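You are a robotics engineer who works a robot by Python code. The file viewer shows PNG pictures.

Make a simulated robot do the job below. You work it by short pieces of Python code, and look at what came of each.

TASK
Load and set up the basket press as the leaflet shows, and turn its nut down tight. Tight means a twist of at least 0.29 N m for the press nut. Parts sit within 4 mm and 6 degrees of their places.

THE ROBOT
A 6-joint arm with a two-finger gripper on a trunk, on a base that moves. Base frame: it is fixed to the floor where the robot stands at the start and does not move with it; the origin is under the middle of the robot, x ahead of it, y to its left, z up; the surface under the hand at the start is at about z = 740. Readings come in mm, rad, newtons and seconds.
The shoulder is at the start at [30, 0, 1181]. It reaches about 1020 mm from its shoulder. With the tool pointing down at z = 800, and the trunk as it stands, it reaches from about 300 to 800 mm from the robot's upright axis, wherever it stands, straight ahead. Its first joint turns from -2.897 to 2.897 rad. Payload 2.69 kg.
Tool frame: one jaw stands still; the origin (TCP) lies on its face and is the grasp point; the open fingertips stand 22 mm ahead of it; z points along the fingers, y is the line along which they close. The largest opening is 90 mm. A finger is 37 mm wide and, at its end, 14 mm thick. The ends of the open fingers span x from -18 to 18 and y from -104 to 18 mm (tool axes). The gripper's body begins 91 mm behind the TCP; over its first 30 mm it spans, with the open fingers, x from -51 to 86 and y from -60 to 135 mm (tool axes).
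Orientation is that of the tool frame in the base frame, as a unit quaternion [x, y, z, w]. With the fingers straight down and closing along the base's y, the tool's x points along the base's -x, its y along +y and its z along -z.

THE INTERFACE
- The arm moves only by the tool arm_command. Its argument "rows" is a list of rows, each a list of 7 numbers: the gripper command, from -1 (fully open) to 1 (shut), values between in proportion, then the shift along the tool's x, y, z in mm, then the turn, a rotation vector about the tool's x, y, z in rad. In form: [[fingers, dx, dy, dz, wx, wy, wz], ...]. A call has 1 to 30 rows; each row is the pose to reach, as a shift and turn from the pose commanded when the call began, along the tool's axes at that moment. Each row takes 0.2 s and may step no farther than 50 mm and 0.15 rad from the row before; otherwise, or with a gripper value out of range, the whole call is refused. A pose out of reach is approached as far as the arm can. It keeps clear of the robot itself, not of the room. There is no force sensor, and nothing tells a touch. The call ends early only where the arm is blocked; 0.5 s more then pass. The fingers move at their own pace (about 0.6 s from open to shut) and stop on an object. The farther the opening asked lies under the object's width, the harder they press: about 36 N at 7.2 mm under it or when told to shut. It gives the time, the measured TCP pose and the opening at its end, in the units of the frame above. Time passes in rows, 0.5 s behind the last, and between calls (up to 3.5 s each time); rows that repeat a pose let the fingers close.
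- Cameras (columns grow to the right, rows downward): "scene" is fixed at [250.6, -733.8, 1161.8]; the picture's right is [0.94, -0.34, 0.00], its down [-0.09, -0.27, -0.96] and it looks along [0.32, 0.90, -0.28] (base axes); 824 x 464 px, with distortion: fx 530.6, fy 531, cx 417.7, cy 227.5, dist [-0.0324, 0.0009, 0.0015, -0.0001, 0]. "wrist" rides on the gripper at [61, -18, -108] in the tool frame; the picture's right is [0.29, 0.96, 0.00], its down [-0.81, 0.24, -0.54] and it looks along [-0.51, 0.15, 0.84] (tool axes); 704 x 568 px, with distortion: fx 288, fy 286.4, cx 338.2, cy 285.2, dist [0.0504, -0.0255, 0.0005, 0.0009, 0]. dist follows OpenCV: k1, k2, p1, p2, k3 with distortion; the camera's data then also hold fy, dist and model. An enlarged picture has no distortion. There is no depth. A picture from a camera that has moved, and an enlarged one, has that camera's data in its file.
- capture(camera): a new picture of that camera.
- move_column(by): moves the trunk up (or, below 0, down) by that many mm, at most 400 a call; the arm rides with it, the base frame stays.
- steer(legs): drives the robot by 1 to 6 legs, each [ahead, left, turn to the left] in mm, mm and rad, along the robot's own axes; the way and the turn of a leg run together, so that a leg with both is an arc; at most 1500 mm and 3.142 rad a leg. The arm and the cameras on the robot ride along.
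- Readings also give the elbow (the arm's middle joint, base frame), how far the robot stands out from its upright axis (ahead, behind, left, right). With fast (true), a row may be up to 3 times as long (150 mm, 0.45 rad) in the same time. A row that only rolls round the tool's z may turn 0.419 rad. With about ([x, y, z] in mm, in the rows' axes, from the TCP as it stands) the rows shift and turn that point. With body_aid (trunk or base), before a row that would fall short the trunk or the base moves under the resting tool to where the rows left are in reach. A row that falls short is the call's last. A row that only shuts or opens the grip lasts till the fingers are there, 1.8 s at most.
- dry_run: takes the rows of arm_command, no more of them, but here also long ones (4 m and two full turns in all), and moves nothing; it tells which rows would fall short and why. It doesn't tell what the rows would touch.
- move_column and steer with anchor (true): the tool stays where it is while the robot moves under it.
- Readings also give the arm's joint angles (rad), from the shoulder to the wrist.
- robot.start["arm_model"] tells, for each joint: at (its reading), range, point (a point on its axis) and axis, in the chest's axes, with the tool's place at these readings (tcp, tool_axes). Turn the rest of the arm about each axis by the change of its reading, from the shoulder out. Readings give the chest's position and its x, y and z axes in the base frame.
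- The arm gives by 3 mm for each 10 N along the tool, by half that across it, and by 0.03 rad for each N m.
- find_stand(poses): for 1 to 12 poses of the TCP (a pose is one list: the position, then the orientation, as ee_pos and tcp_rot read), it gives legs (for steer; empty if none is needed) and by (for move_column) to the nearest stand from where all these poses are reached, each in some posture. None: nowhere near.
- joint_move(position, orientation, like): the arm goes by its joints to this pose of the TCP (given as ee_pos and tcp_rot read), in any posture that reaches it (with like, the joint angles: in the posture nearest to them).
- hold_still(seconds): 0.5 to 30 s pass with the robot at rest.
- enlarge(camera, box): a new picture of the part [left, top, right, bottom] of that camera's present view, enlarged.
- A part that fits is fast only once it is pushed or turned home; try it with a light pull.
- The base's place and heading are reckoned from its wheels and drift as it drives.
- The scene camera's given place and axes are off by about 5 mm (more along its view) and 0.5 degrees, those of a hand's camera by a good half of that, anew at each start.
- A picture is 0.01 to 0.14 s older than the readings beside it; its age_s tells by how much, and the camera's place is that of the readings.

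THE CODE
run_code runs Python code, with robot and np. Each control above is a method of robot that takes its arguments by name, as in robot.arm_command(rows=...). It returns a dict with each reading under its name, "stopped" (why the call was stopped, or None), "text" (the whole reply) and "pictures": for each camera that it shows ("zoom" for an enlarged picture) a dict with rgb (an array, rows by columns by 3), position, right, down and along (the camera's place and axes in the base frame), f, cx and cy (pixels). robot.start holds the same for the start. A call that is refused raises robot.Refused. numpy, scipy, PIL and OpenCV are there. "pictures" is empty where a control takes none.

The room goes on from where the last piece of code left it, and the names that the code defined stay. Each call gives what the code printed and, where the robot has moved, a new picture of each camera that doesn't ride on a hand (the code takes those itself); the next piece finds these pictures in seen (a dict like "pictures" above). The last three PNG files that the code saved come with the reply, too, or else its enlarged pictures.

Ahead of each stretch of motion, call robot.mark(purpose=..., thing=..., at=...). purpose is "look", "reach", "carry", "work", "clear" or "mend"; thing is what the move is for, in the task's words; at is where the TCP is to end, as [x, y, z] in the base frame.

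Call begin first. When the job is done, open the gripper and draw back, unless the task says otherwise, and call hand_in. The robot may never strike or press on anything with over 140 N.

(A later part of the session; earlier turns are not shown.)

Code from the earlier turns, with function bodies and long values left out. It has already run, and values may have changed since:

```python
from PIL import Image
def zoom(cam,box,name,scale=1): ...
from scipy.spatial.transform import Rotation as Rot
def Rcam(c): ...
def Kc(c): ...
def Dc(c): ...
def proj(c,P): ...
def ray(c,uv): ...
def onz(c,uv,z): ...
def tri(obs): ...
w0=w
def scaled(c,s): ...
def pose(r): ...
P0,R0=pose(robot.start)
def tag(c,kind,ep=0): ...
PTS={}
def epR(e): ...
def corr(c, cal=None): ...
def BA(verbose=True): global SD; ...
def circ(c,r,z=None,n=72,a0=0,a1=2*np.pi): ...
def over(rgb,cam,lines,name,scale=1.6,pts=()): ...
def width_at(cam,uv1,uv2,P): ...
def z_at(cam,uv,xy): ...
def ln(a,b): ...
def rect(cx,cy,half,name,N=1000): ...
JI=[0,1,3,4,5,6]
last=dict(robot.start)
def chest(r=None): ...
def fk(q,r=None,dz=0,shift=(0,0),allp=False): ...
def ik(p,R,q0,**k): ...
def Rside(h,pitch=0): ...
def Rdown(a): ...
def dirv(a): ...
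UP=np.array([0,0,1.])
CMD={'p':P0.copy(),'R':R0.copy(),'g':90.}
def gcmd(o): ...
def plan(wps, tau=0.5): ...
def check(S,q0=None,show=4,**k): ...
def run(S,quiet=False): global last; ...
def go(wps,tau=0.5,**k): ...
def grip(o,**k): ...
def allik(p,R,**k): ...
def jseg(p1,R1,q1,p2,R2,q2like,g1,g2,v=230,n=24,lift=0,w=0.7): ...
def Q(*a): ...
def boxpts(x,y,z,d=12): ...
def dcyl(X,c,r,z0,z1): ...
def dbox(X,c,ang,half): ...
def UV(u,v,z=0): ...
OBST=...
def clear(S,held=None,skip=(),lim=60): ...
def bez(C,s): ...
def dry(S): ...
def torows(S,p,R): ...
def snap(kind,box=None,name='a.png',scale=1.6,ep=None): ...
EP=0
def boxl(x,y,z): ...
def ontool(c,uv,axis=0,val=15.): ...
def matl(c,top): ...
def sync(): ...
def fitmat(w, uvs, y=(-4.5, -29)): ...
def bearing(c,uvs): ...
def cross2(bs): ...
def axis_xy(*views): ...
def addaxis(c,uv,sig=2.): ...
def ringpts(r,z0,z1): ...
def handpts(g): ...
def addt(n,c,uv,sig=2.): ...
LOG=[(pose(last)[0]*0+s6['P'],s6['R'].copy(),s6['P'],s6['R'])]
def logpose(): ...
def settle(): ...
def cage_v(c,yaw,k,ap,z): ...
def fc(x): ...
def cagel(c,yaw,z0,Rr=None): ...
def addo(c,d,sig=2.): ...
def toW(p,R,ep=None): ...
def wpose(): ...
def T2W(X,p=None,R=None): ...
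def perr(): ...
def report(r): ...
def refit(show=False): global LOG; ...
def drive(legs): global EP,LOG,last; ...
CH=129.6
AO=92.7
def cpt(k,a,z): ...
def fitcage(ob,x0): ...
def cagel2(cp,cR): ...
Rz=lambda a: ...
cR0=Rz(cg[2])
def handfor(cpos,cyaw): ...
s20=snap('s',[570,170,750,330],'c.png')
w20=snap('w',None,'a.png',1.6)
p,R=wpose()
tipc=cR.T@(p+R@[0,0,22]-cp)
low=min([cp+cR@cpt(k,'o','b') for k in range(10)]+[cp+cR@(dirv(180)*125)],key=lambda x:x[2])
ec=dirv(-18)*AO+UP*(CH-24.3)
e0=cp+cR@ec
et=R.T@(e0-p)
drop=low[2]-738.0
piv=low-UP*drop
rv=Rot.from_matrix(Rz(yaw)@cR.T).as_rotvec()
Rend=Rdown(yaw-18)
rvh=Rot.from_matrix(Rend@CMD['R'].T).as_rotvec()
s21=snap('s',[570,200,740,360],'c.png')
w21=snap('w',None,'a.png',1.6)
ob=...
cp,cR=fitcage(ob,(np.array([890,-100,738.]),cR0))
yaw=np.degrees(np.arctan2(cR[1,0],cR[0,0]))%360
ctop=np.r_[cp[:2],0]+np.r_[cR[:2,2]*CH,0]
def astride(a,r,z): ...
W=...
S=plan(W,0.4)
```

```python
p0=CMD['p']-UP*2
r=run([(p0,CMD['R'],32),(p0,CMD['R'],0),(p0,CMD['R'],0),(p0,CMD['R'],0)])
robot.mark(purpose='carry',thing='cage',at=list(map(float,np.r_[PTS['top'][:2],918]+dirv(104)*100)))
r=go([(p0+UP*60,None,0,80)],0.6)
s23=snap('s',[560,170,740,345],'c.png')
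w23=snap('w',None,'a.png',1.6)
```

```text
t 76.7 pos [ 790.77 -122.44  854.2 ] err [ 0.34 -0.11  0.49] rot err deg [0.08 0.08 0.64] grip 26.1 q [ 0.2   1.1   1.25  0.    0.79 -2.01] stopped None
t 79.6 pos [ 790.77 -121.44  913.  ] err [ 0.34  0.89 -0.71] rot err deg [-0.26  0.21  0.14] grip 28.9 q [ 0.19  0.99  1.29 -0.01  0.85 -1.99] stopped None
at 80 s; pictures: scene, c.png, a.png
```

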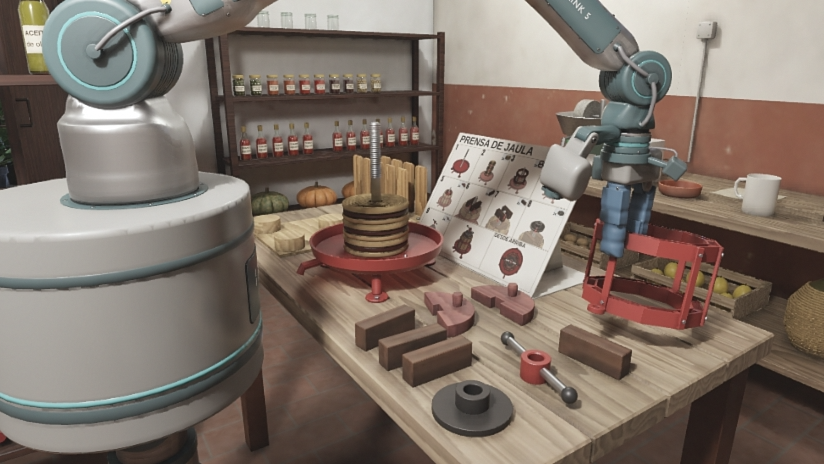

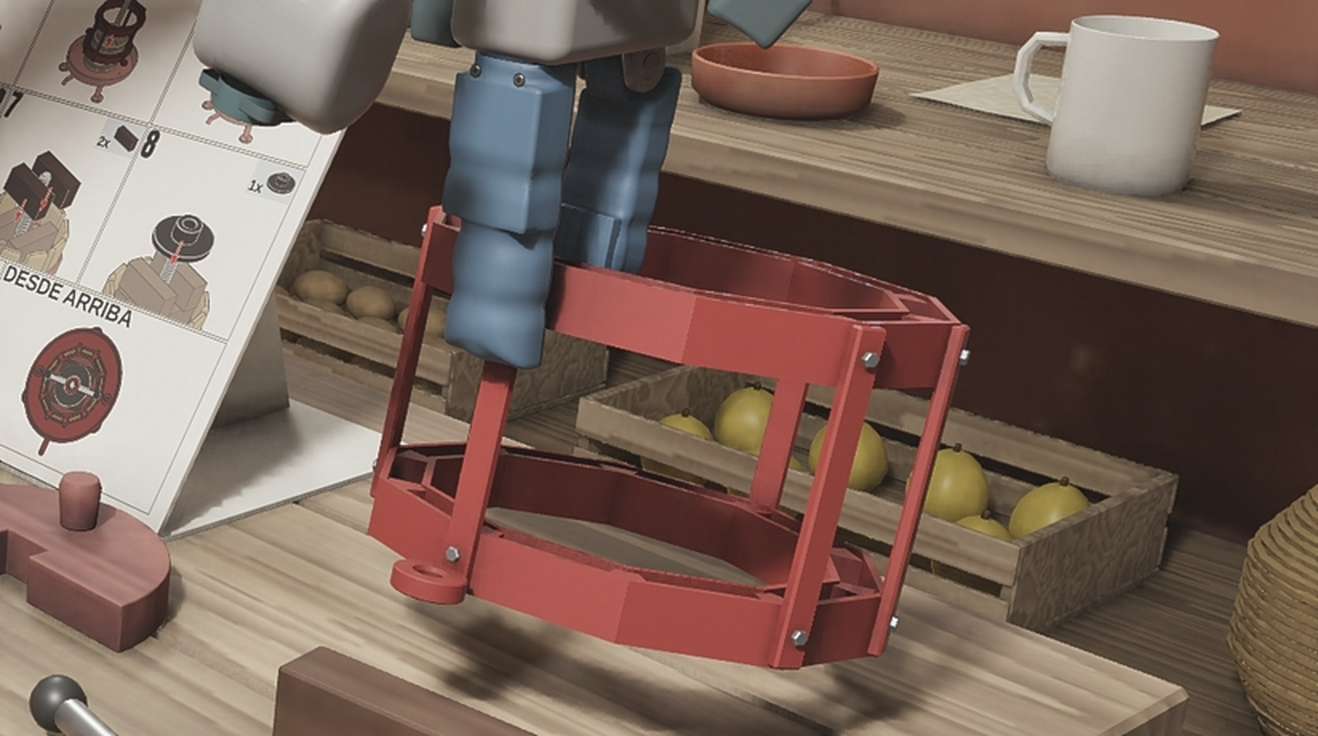

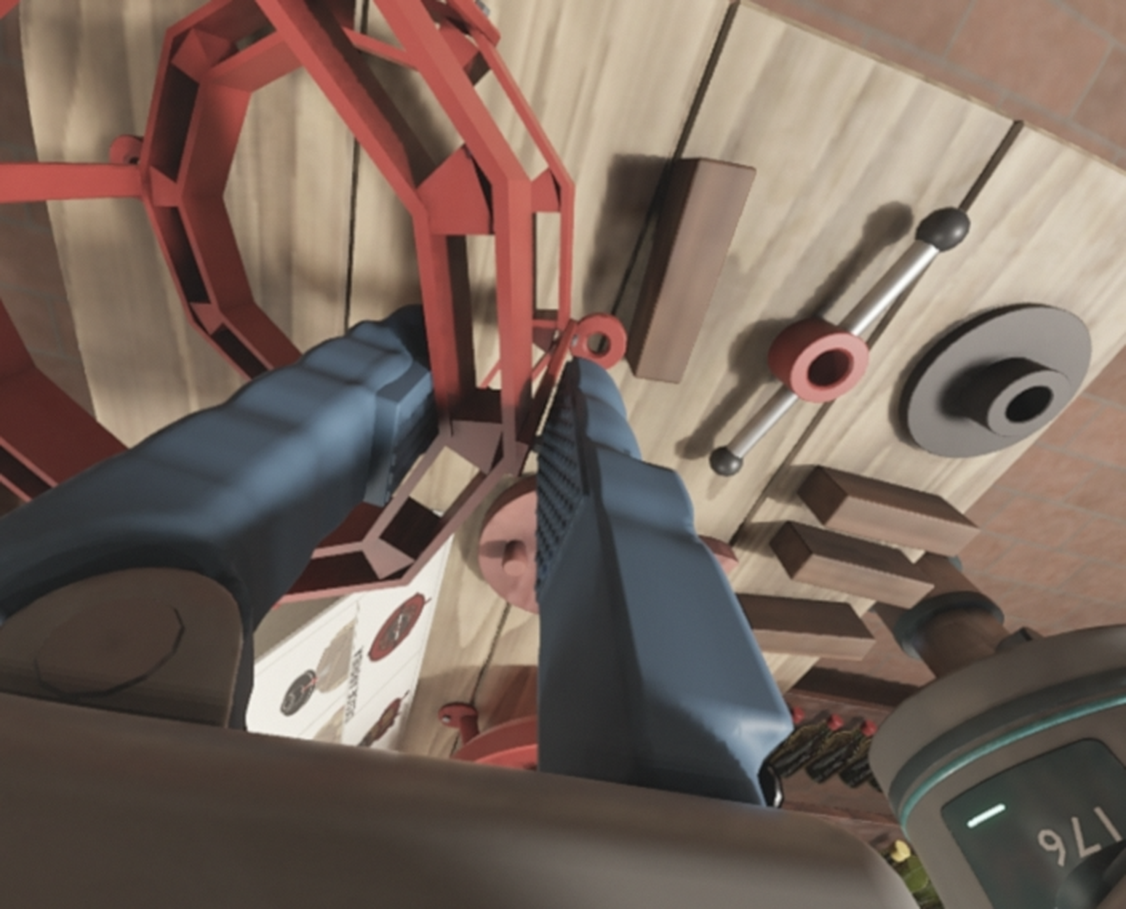

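```python
settle()
ob=[(s23,0,'bolt','b',(453,554)),(s23,2,'bolt','t',(870,358)),(s23,2,'bolt','b',(799,637)),(s23,3,'bolt','t',(965,356)),(s23,1,'o','tb',(682,363)),(s23,1,'o','b',(614,643)),(s23,-1,'o','b',(368,532)),(s23,1,'o','t',(696,292)),
(w23,0,'lug',0,(600,341)),(w23,4,'i','b',(251,93)),(w23,5,'i','b',(223,198)),(w23,6,'i','b',(254,303)),(w23,1,'o','b',(575,183)),(w23,1,'i','t',(411,215))]
cp,cR=fitcage(ob,(cp+UP*50,cR))
p,R=wpose();CT=(R.T@(cp-p),R.T@cR);print('tilt',np.degrees(np.arccos(cR[2,2])),CT[0],CT[1][:,2],'pad tip in cage',cR.T@(p+R@[0,0,22]-cp))
ph,Rh=handfor([0,0,0],yaw)
r=go([(CMD['p']+np.array([-3,0,10]),Rh,0,50,0.2)],0.6);settle()
s24=snap('s',[560,170,740,345],'c.png')
w24=snap('w',None,'a.png',1.6)
p,R=wpose();over(s24['img'],s24,cagel2(p+R@CT[0],R@CT[1]),'c.png',1);over(w24['img'],w24,cagel2(p+R@CT[0],R@CT[1]),'a.png',1)
```

```text
[[ 0.4  0.3  0.6 -1.2 -1.4  0.4 -1.4  0.4 -2.5  0.6  0.1  1.1 -0.4  0.2]
 [-0.8 -0.7 -1.4 -1.8  0.1 -0.   1.1  4.3  3.1  0.3 -0.6 -1.   0.7 -2.3]]
tilt 9.570238789263554 [  3.48 -82.83 130.93] [-0.   -0.16 -0.99] pad tip in cage [99.39 -1.13 94.13]
t 82.2 pos [ 787.07 -124.14  924.3 ] err [-0.45 -1.92  0.68] rot err deg [-0.35  0.24  0.02] grip 28.9 q [ 0.22  0.9   1.46  0.12  0.64 -2.14] stopped None
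at 82 s; pictures: scene, c.png, a.png
```

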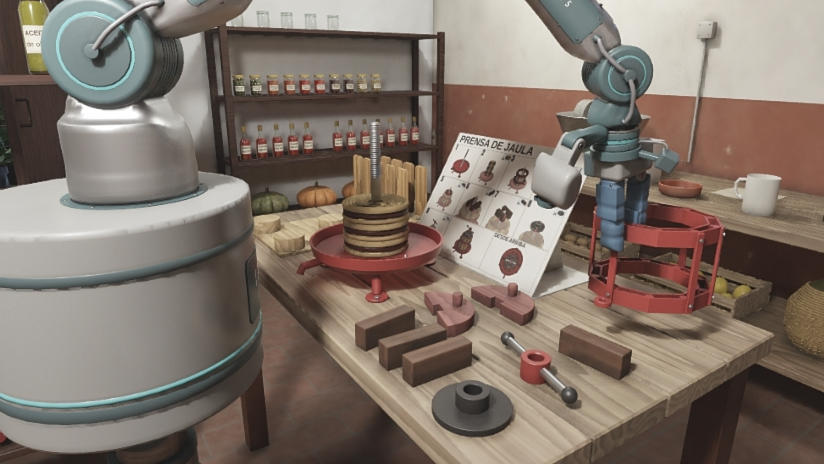

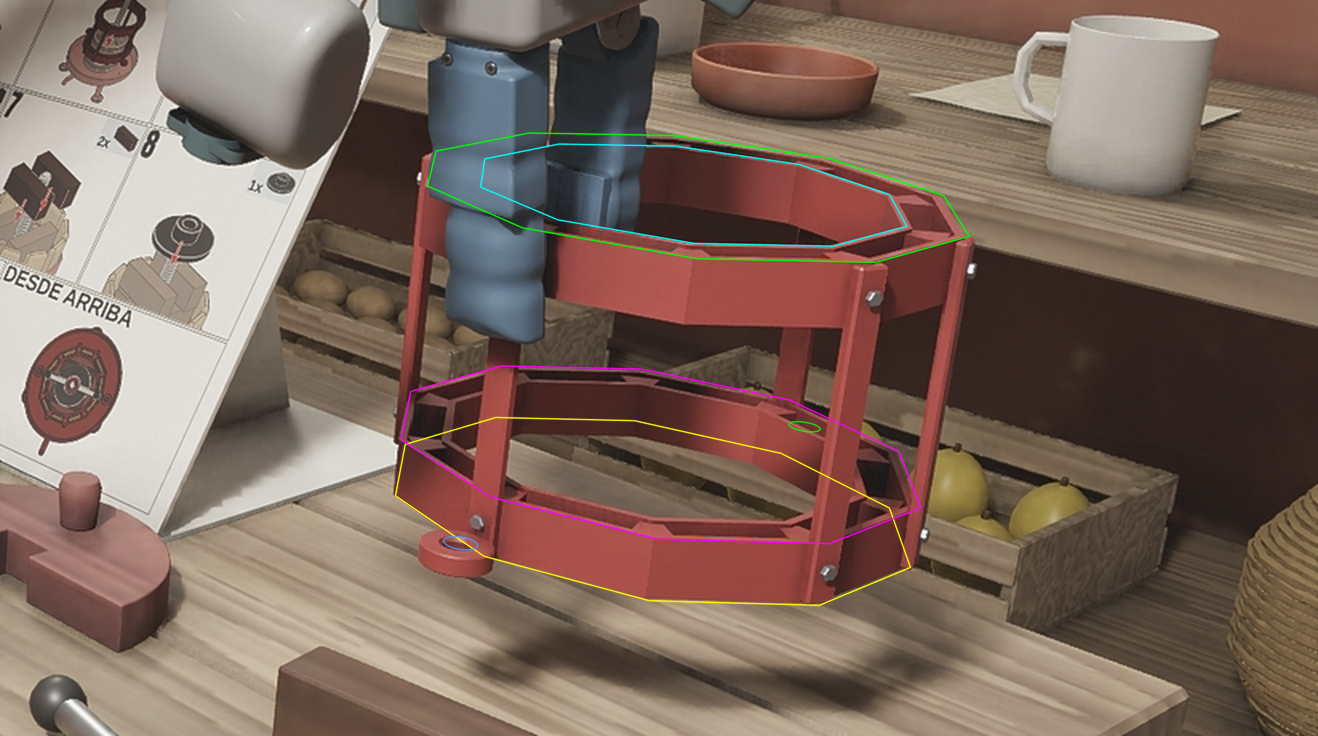

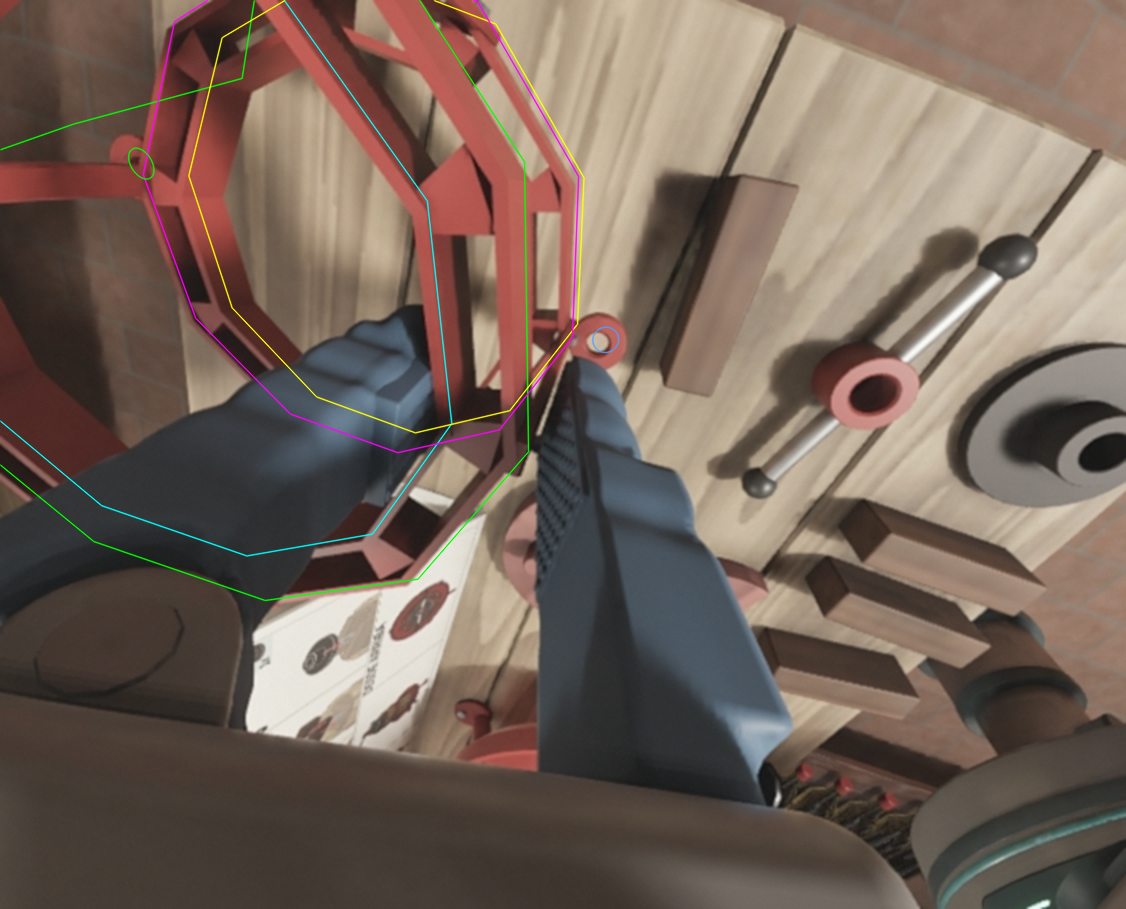

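```python
for n in 'w1 w2 w4 w7 w9 w12 w13 w14 w15 w16 w17 w17b w18 w19 w20 w21 w22 w23 w24'.split():
    c=globals()[n];print(n,c['R'].T@(c['position']-c['P']),np.degrees(Rot.from_matrix(Rcam(c)@c['R']@(Rcam(w0)@R0).T).as_rotvec()))
r=robot.capture(camera='wrist');print(r.keys());c=r['pictures']['wrist'];print(c['position'],w24['position'])
```

```text
w1 [  61.63  -17.81 -106.92] [-0.01  0.08 -0.05]
w2 [  59.69  -18.1  -108.23] [0.17 0.11 0.1 ]
w4 [  60.65  -19.74 -107.46] [ 0.09 -0.17  0.07]
w7 [  61.28  -19.19 -108.08] [ 0.2  -0.2   0.06]
w9 [  59.76  -16.72 -108.44] [0.12 0.09 0.12]
w12 [  61.13  -17.82 -106.75] [ 0.06  0.06 -0.04]
w13 [  60.44  -18.82 -107.97] [ 0.04  0.03 -0.03]
w14 [  60.61  -18.17 -107.44] [0.14 0.05 0.  ]
w15 [  60.73  -16.2  -107.91] [-0.01  0.06  0.1 ]
w16 [  61.39  -19.93 -108.18] [ 0.09  0.07 -0.12]
w17 [  62.49  -19.28 -107.49] [ 0.01  0.01 -0.2 ]
w17b [  62.49  -19.28 -107.49] [ 0.01  0.01 -0.2 ]
w18 [  62.34  -19.02 -108.6 ] [-0.14 -0.08 -0.03]
w19 [  60.94  -18.11 -109.03] [ 0.07 -0.09  0.07]
w20 [  62.67  -19.24 -108.75] [ 0.02 -0.05 -0.08]
w21 [  62.06  -19.52 -108.72] [ 0.07 -0.1  -0.03]
w22 [  63.05  -17.67 -107.37] [-0.05  0.06  0.12]
w23 [  63.6   -17.13 -107.25] [ 0.02  0.08 -0.04]
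w24 [  60.96  -19.49 -107.4 ] [0.12 0.16 0.15]
dict_keys(['stopped', 'text', 'taken', 'pictures'])
[ 803.8 -182.7 1033.6] [ 803.8 -182.7 1033.6]
at 82 s; pictures: none, as the robot has not moved
```

```python
WS=[globals()[n] for n in 'w1 w2 w4 w7 w9 w12 w13 w14 w15 w16 w17 w18 w19 w20 w21 w22 w23 w24'.split()]
MP=np.mean([c['R'].T@(c['position']-c['P']) for c in WS],0)
MR=Rot.from_matrix([Rcam(c)@c['R'] for c in WS]).mean().as_matrix();print(MP)
def camtool(c):
    R=Rcam(c).T@MR;return np.array(c['position'])-R@MP,R
_bp={}
def bpose():
    key=last['time']
    if key not in _bp:
        p1,R1=pose(last);p2,R2=camtool(robot.capture(camera='wrist')['pictures']['wrist'])
        _bp[key]=((p1+p2)/2,Rot.from_matrix([R1,R2]).mean().as_matrix())
    return _bp[key]
def wpose(): return toW(*bpose())
def logpose():
    p,R=bpose();LOG.append((CMD['p'].copy(),CMD['R'].copy(),p,R))
def snap(kind,box=None,name='a.png',scale=1.6):
    cam={'s':'scene','w':'wrist'}[kind]
    if box is None: z=robot.capture(camera=cam)['pictures'][cam]
    else: z=robot.enlarge(camera=cam,box=[int(b) for b in box])['pictures']['zoom']
    im=Image.fromarray(z['rgb']);im=im.resize((int(round(im.width*scale)),int(round(im.height*scale))),Image.LANCZOS)
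    if name: im.save(name)
    c=tag(scaled(z,scale),kind,EP);c['img']=np.array(im);c['P'],c['R']=bpose()
    if kind=='w':
        # camera placed on the averaged tool pose
        c['position']=c['P']+c['R']@MP;c['right'],c['down'],c['along']=MR@c['R'].T
    return c
def report(r):
    p,R=wpose();print('t',r['time'],'pos',p,'err',p-CMD['p'],'rot err deg',np.degrees(Rot.from_matrix(R@CMD['R'].T).as_rotvec()),'grip',r['grip_width'],'q',np.array(r['joint angles'])[JI],'stopped',r['stopped'])
s24=snap('s',[560,170,740,345],None);w24=snap('w',None,None,1.6)
ob=[(s24,0,'bolt','b',(477,522)),(s24,2,'bolt','t',(875,298)),(s24,2,'bolt','b',(829,572)),(s24,3,'bolt','t',(972,269)),(s24,1,'o','tb',(685,324)),(s24,1,'o','b',(646,599)),(s24,-1,'o','b',(395,496)),
(w24,0,'lug',0,(600,341)),(w24,4,'i','b',(251,93)),(w24,5,'i','b',(223,198)),(w24,6,'i','b',(254,303)),(w24,1,'o','b',(575,183)),(w24,1,'i','t',(411,215))]
p,R=wpose();cp,cR=fitcage(ob,(p+R@CT[0],R@CT[1]));CT=(R.T@(cp-p),R.T@cR);print(cp,cR[:,2],CT[0],CT[1][:,2])
Sp=PTS['top'].copy();d=PTS['pinL']-PTS['pinR'];PY=np.degrees(np.arctan2(d[1],d[0]));print(Sp,PY,(PTS['pinL']+PTS['pinR'])/2,PTS['sbase'])
del OBST['cage']
heldc=np.concatenate([np.array([cpt(k,'o',z) for k in range(10)]+[dirv(0)*125,dirv(180)*125]) for z in('t','b')]+[[[0,0,0]]])@CT[1].T+CT[0]
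c0=CMD['p']+CMD['R']@CT[0];tg=np.r_[Sp[:2],1078]
C=[c0,c0+np.array([-10,0,230]),np.array([690,0,1120]),tg]
W=[(*handfor(bez(C,s),yaw+(PY-yaw)*np.clip((s-.1)/.85,0,1)),0,160,0.45) for s in np.linspace(0,1,31)[1:]]
S=plan(W,0.8);check(S,show=4);clear(S,heldc);dry(S)
```

```text
[  61.41  -18.44 -107.89]
[[ 2.1 -0.8  0.2 -1.8 -0.7  0.3 -1.6 -4.3  1.   0.7  1.7 -2.4  0.7]
 [ 0.2 -0.9 -1.2 -0.8  1.2 -0.1 -1.3  1.2  0.6 -1.1 -2.  -0.  -2.7]]
[888.99 -98.52 806.75] [0.   0.01 1.  ] [  1.   -84.59 132.43] [-0.   -0.16 -0.99]
[ 524.5   280.59 1058.24] 103.87062075123937 [525.09 281.24 816.33] [524.37 280.52 799.02]
0 [ 787. -122.  927.] [ 0.22  0.91  1.45  0.12  0.65 -2.14] err 0.0 elbow [ 465.  -68. 1399.] wrist [ 750. -132. 1162.]
4 [ 771. -107. 1007.] [ 0.2   0.74  1.52  0.09  0.73 -2.  ] err 0.0 elbow [ 428.  -53. 1452.] wrist [ 734. -115. 1242.]
8 [ 727.  -47. 1099.] [ 0.09  0.51  1.67 -0.01  0.8  -1.5 ] err 0.0 elbow [ 361.  -13. 1516.] wrist [ 690.  -42. 1334.]
12 [ 671.   39. 1161.] [-0.1   0.33  1.78 -0.11  0.91 -0.92] err 0.0 elbow [ 296.   23. 1552.] wrist [ 637.   56. 1396.]
16 [ 614.  139. 1195.] [-0.33  0.24  1.81 -0.17  1.03 -0.35] err 0.0 elbow [ 256.   51. 1566.] wrist [ 587.  166. 1430.]
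20 [ 562.  248. 1205.] [-0.58  0.25  1.76 -0.18  1.15  0.18] err 0.0 elbow [ 247.   85. 1564.] wrist [ 543.  281. 1440.]
24 [ 514.  353. 1199.] [-0.8   0.35  1.64 -0.15  1.24  0.58] err 0.0 elbow [ 252.  133. 1549.] wrist [ 503.  390. 1434.]
27 [ 498.  382. 1195.] [-0.85  0.38  1.61 -0.15  1.25  0.65] err 0.0 elbow [ 252.  147. 1544.] wrist [ 487.  418. 1430.]
rows 28 worst 0.0 max joint step 0.15
{'spindle': (19.8, 27), 'leaflet': (49.3, 11)}
every row is in reach
at 82 s; pictures: scene, 180_zoom.png
```

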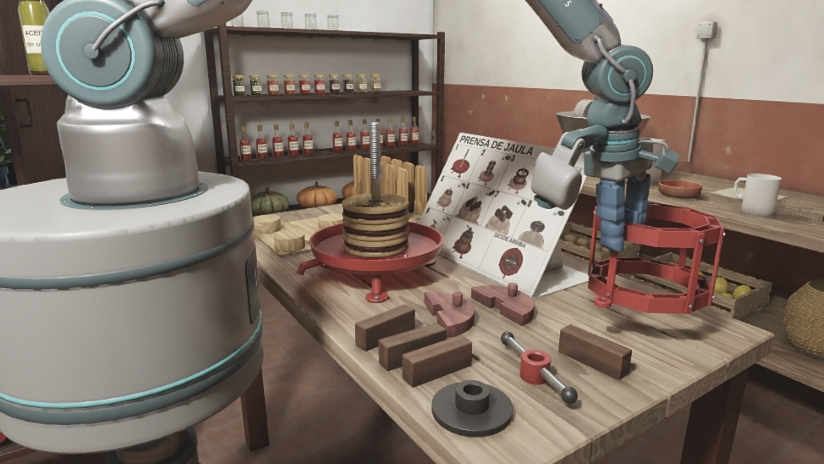

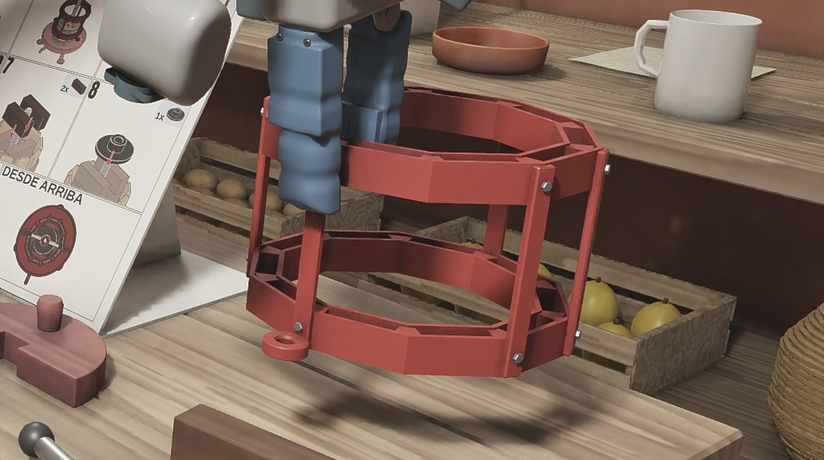

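```python
W+=[(*handfor(np.r_[Sp[:2],918],PY),0,130)]
S=plan(W,0.8);clear(S,None);r=run(S);settle()
s25=snap('s',[290,110,470,250],'c.png')
w25=snap('w',None,'a.png',1.6)
p,R=wpose();over(s25['img'],s25,cagel2(p+R@CT[0],R@CT[1]),'c.png',1)
```

```text
{'spindle': (50.8, 33)}
t 90.7 pos [ 498.7   383.53 1034.49] err [ 0.67  1.69 -0.74] rot err deg [-0.17 -0.19  0.25] grip 28.9 q [-0.85  0.56  1.79 -0.18  0.89  0.71] stopped None
at 91 s; pictures: scene, a.png, c.png
```

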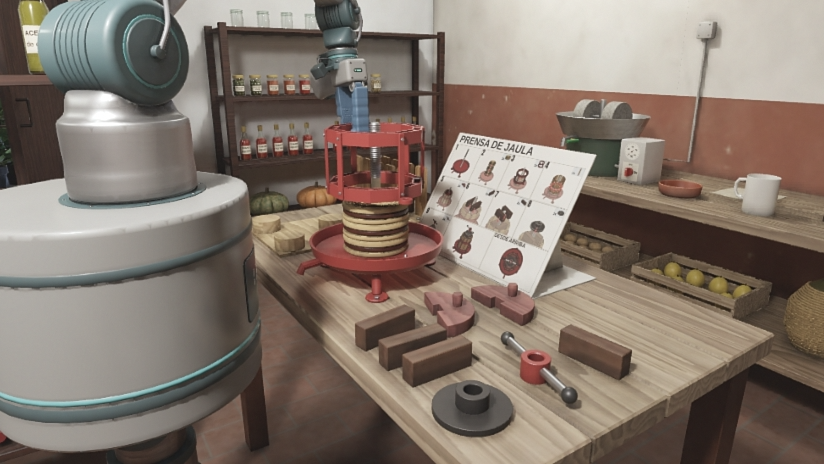

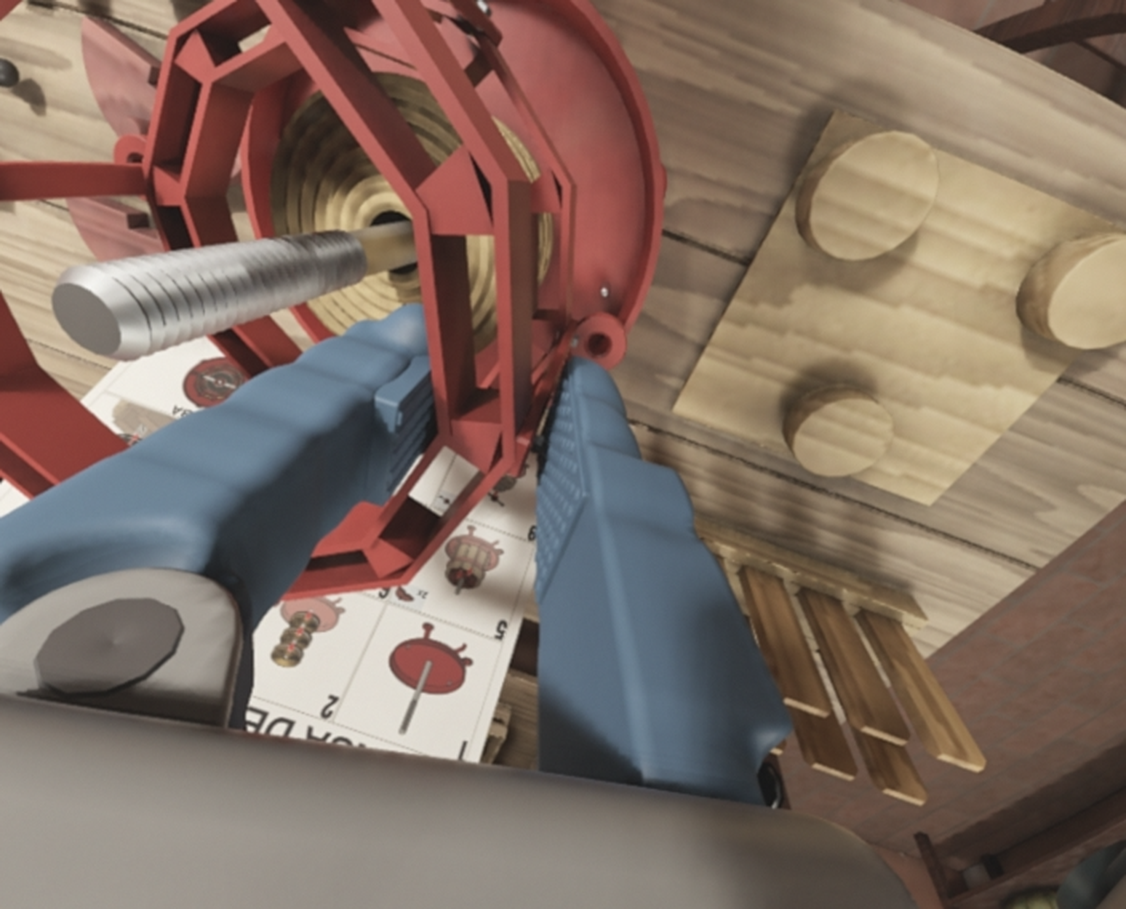

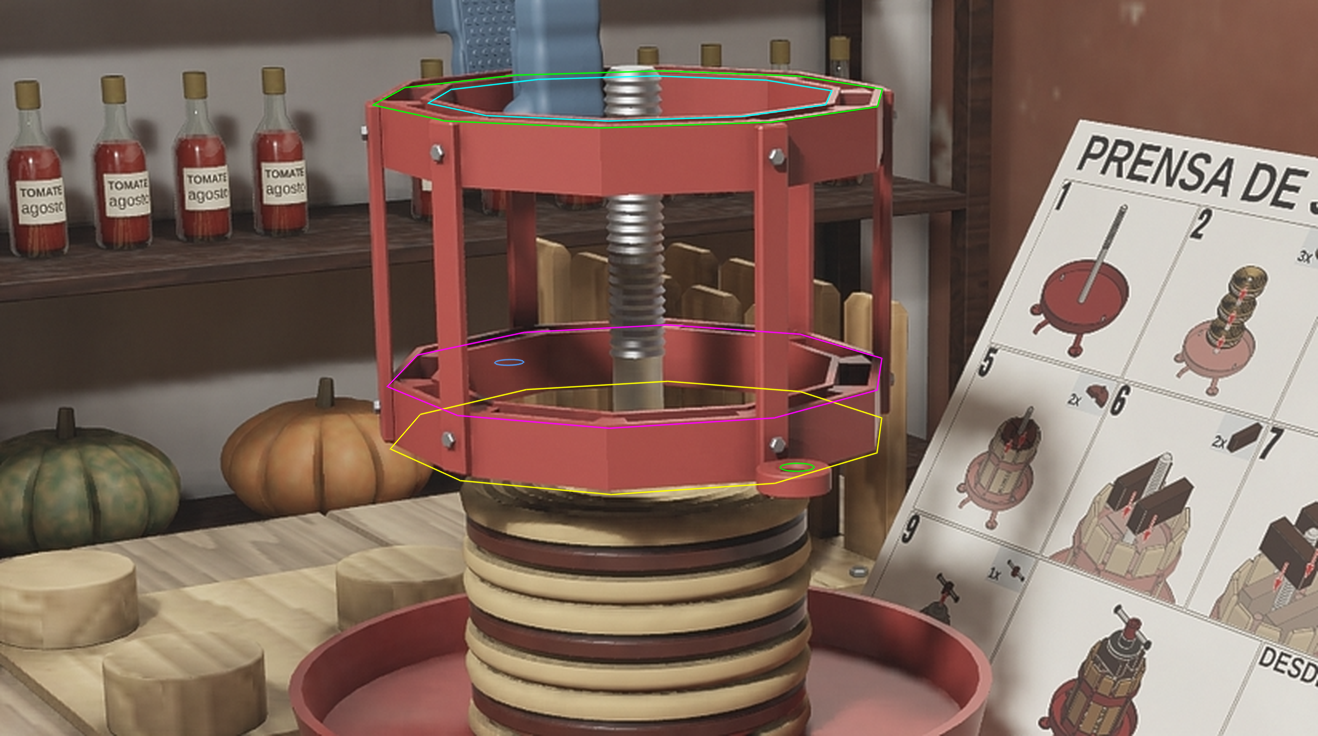

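```python
addo(w25,{'pinL':(605,292),'top':(81,316),'boardc':(835,112),'F5':(963,761)},2)
addt('hinge',s25,(0,0)) if False else None
BA();refit()
ob=[(s25,5,'bolt','b',(778,444)),(s25,5,'bolt','t',(777,157)),(s25,3,'bolt','t',(437,152)),(s25,3,'bolt','b',(448,440)),(s25,2,'bolt','t',(365,131)),(s25,4,'o','tb',(604,195)),(s25,4,'o','b',(611,493)),(s25,5,'lug',0,(794,467)),
(w25,0,'lug',0,(600,341)),(w25,4,'i','b',(253,95)),(w25,5,'i','b',(224,199)),(w25,1,'o','b',(576,184)),(w25,1,'i','t',(412,215))]
p,R=wpose();cp,cR=fitcage(ob,(p+R@CT[0],R@CT[1]));CT=(R.T@(cp-p),R.T@cR);print(cp,cR[:,2],CT[0],CT[1][:,2],np.degrees(np.arctan2(cR[1,0],cR[0,0])))
print('lugs',cp+cR@cpt(0,'lug',0),cp+cR@cpt(5,'lug',0));print('pins',PTS['pinL'],PTS['pinR'],PTS['top'])
```

```text
pinL [-0.5  3.3]; top [4.6 5.7]; boardc [-6.4 -7.2]; F5 [-3.4  4.1]; 
scene [ 0.54 -0.05  0.19] [ 0.91  0.63 -9.03] sd [0.05 0.03 0.03] [0.63 0.78 0.6 ]
wrist [-0.03  0.06 -0.  ] [-2.14  2.01 -1.88] sd [0.04 0.04 0.03] [0.42 0.38 0.41]
ep 1 [0.88 0.55] -0.014360350053839852 [0.28 0.78] 0.06363848419415831
rms 0.5702367034449402 0.9027782761528128
  big boardc w (593, 102) [6.58 0.42]
  big hinge s (212, 569) [5.74 2.05]
  big fs2 s (466, 209) [ 1.29 -5.  ]
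[[ 0.6  1.1  1.8  1.4 -0.3 -0.8 -1.9  1.1 -1.2  1.6  2.5 -0.   0.2]
 [ 0.6 -1.3 -0.4 -0.5  1.4  1.4 -1.4 -1.2  2.3 -1.4 -1.7 -0.9 -0.4]]
[525.98 283.85 918.44] [ 0. -0.  1.] [  1.18 -83.13 131.38] [-0.01 -0.17 -0.99] 104.07712476021587
lugs [498.65 392.95 927.76] [553.37 174.71 927.11]
pins [497.86 389.85 816.43] [551.99 172.46 816.37] [ 524.33  280.27 1058.53]
at 91 s; pictures: none, as the robot has not moved
```

```python
pc=(PTS['pinL']+PTS['pinR'])/2;tc=np.r_[(pc[:2]+PTS['top'][:2])/2,0];d=PTS['pinL']-PTS['pinR'];PY=np.degrees(np.arctan2(d[1],d[0]))
print(perr())
e=perr()*0.5;e[2]=0
ph,Rh=handfor(tc+UP*912,PY)
r=go([(ph-e,Rh,0,25,0.1),(ph-e-UP*90,Rh,0,70)],0.5);settle()
s26=snap('s',[320,195,450,270],'c.png')
w26=snap('w',[300,140,440,260],'a.png',1.6)
```

```text
[ 0.61  1.54 -0.55]
t 94.2 pos [497.44 377.78 936.2 ] err [-0.16 -2.47 -1.55] rot err deg [-0.12 -0.07 -0.01] grip 28.9 q [-0.85  0.71  1.83 -0.23  0.69  0.78] stopped None
at 94 s; pictures: scene, c.png, a.png
```

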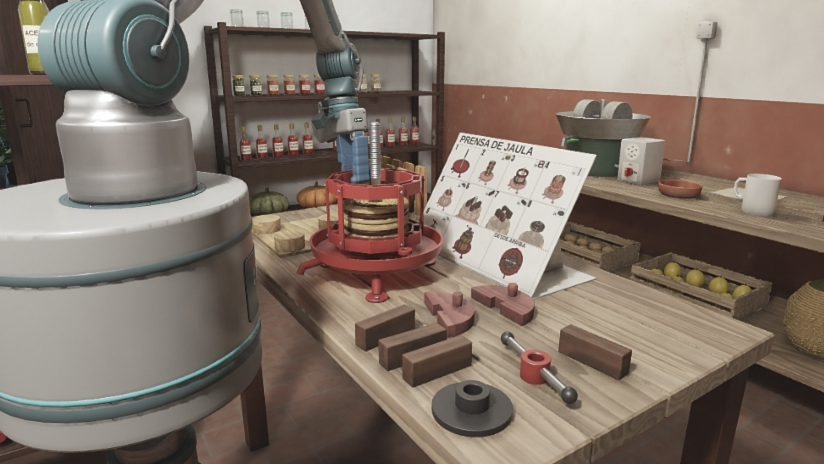

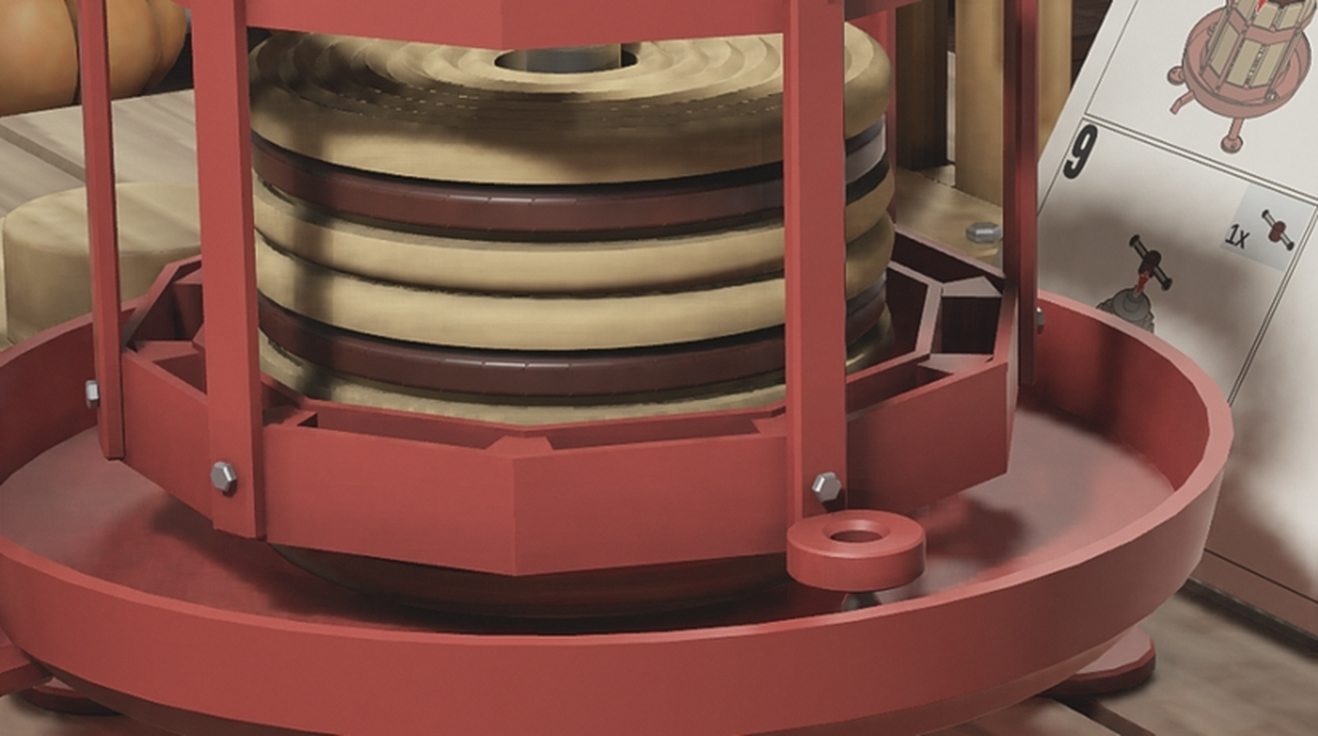

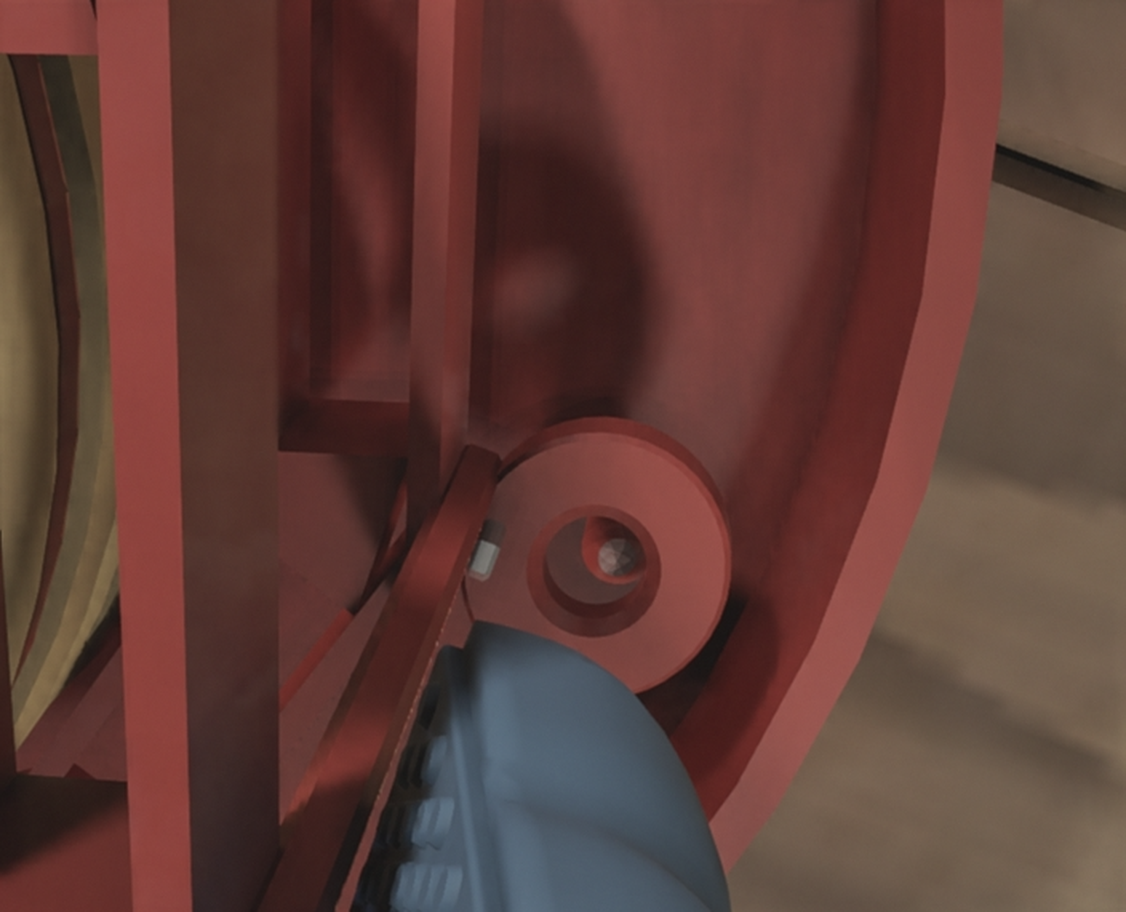

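```python
p,R=wpose();cpn=p+R@CT[0];print(cpn)
a=onz(corr(w26),[(594,571)],cpn[2]+9)[0];b=onz(corr(w26),[(617,557)],816.4)[0];print(a,b,b-a)
d=np.r_[(b-a)[:2],0]*0.85
p0=CMD['p']+d
r=go([(p0-UP*3,None,0,12),(p0-UP*(cpn[2]-799+1),None,0,30)],0.3)
s27=snap('s',[305,160,455,275],'c.png')
w27=snap('w',[300,140,440,260],'a.png',1.6)
```

```text
[524.28 277.23 820.69]
[497.84 386.78 829.69] [498.84 389.5  816.4 ] [  1.     2.71 -13.29]
t 95.8 pos [497.39 379.62 914.58] err [-1.08 -2.76 -0.16] rot err deg [-0.34 -0.08  0.24] grip 28.9 q [-0.85  0.76  1.82 -0.24  0.66  0.79] stopped None
at 96 s; pictures: scene, c.png, a.png
```

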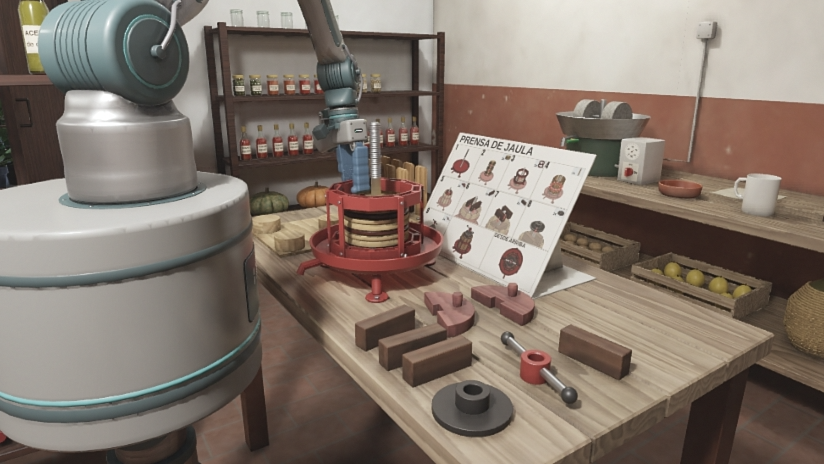

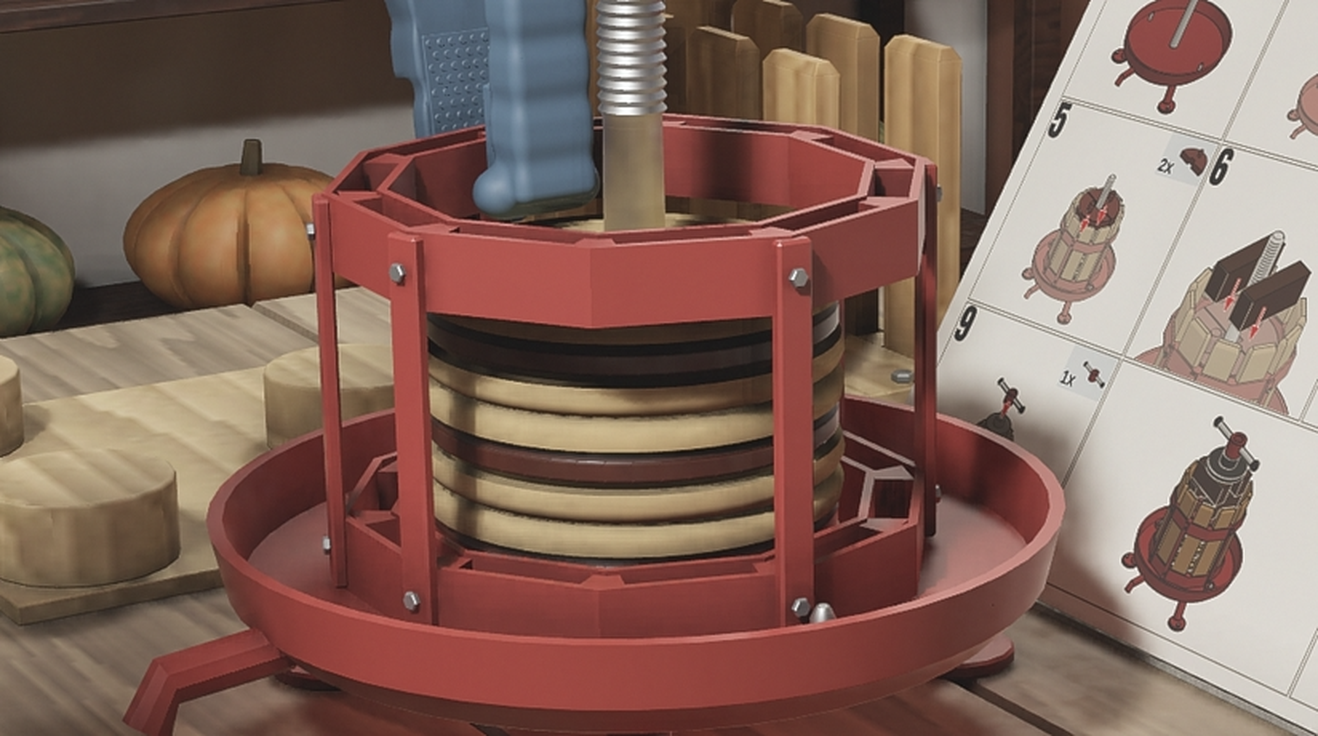

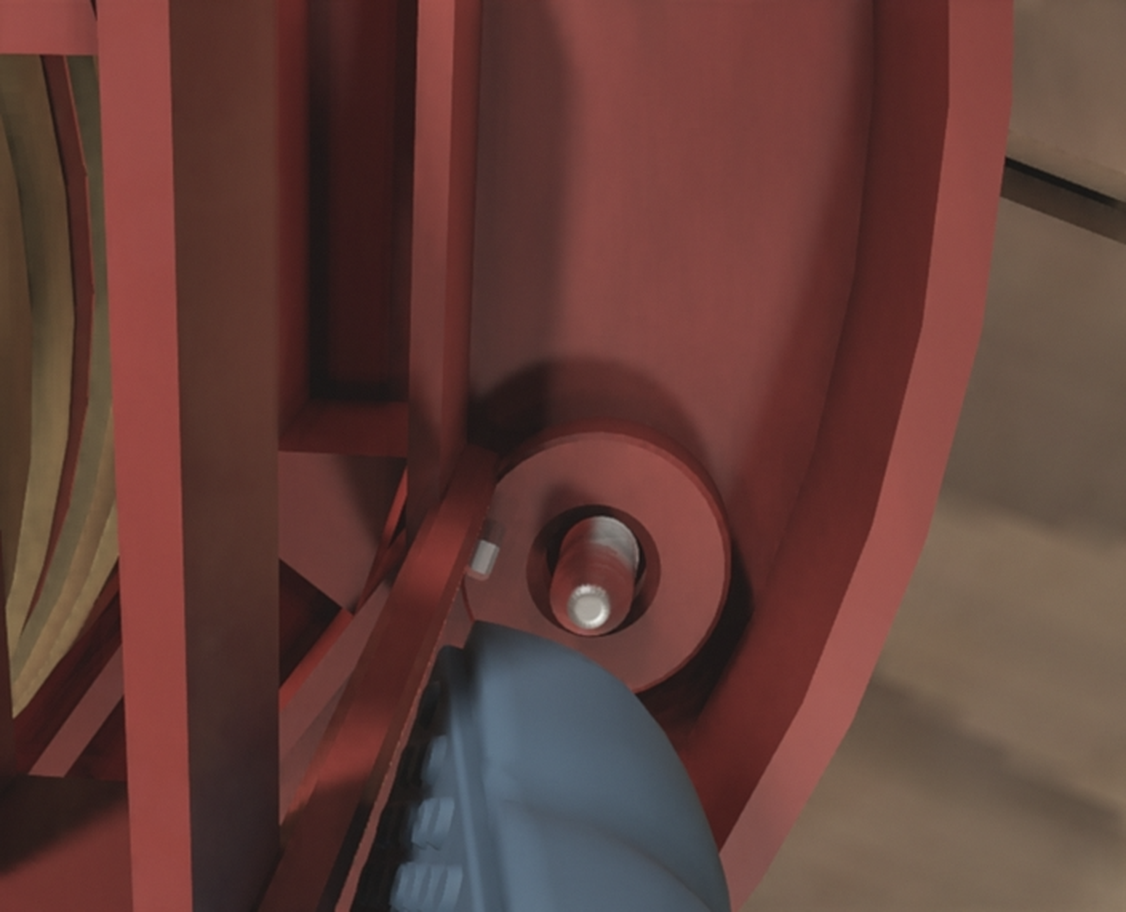

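```python
ob=[(s27,5,'bolt','b',(800,607)),(s27,5,'bolt','t',(799,277)),(s27,3,'bolt','t',(397,272)),(s27,3,'bolt','b',(412,601)),(s27,2,'bolt','t',(311,230)),(s27,2,'bolt','b',(327,544)),(s27,4,'o','tb',(591,327)),(s27,4,'o','t',(590,247)),(w27,0,'lug',0,(594,571))]
p,R=wpose();cp,cR=fitcage(ob,(p+R@CT[0],R@CT[1]));print(cp,cR[:,2],np.degrees(np.arctan2(cR[1,0],cR[0,0])))
p0=CMD['p'].copy()
robot.mark(purpose='clear',thing='cage',at=list(map(float,p0+dirv(104)*15+UP*110)))
r=run([(p0-UP*1.0,CMD['R'],0),(p0-UP*1.0,CMD['R'],38),(p0-UP*1.0,CMD['R'],40)])
r=go([(p0+dirv(104)*4+UP*4,None,42,25),(p0+dirv(104)*7+UP*45,None,42,100),(p0+dirv(104)*15+UP*110,Rdown(104),36,160)],0.4);settle()
s28=snap('s',[305,160,455,275],'c.png')
w28=snap('w',None,'a.png',1.6)
```

```text
[[ 1.2 -0.5  0.3 -0.5  0.4  0.3  0.2 -0.9  0.1]
 [ 0.3 -0.7 -1.2 -0.8 -0.6  0.7  1.6  0.7 -0.1]]
[523.89 278.73 799.12] [-0.  0.  1.] 103.39014303902168
t 97.8 pos [497.54 380.53 912.91] err [-0.93 -1.86 -0.82] rot err deg [-0.21  0.17  0.15] grip 40.1 q [-0.85  0.76  1.82 -0.24  0.66  0.78] stopped None
t 100.3 pos [ 494.1   394.44 1023.33] err [-0.74 -2.5  -1.41] rot err deg [-0.18  0.09  0.33] grip 36.2 q [-0.81  0.55  1.84 -0.    0.76  0.56] stopped None
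at 100 s; pictures: scene, c.png, a.png
```

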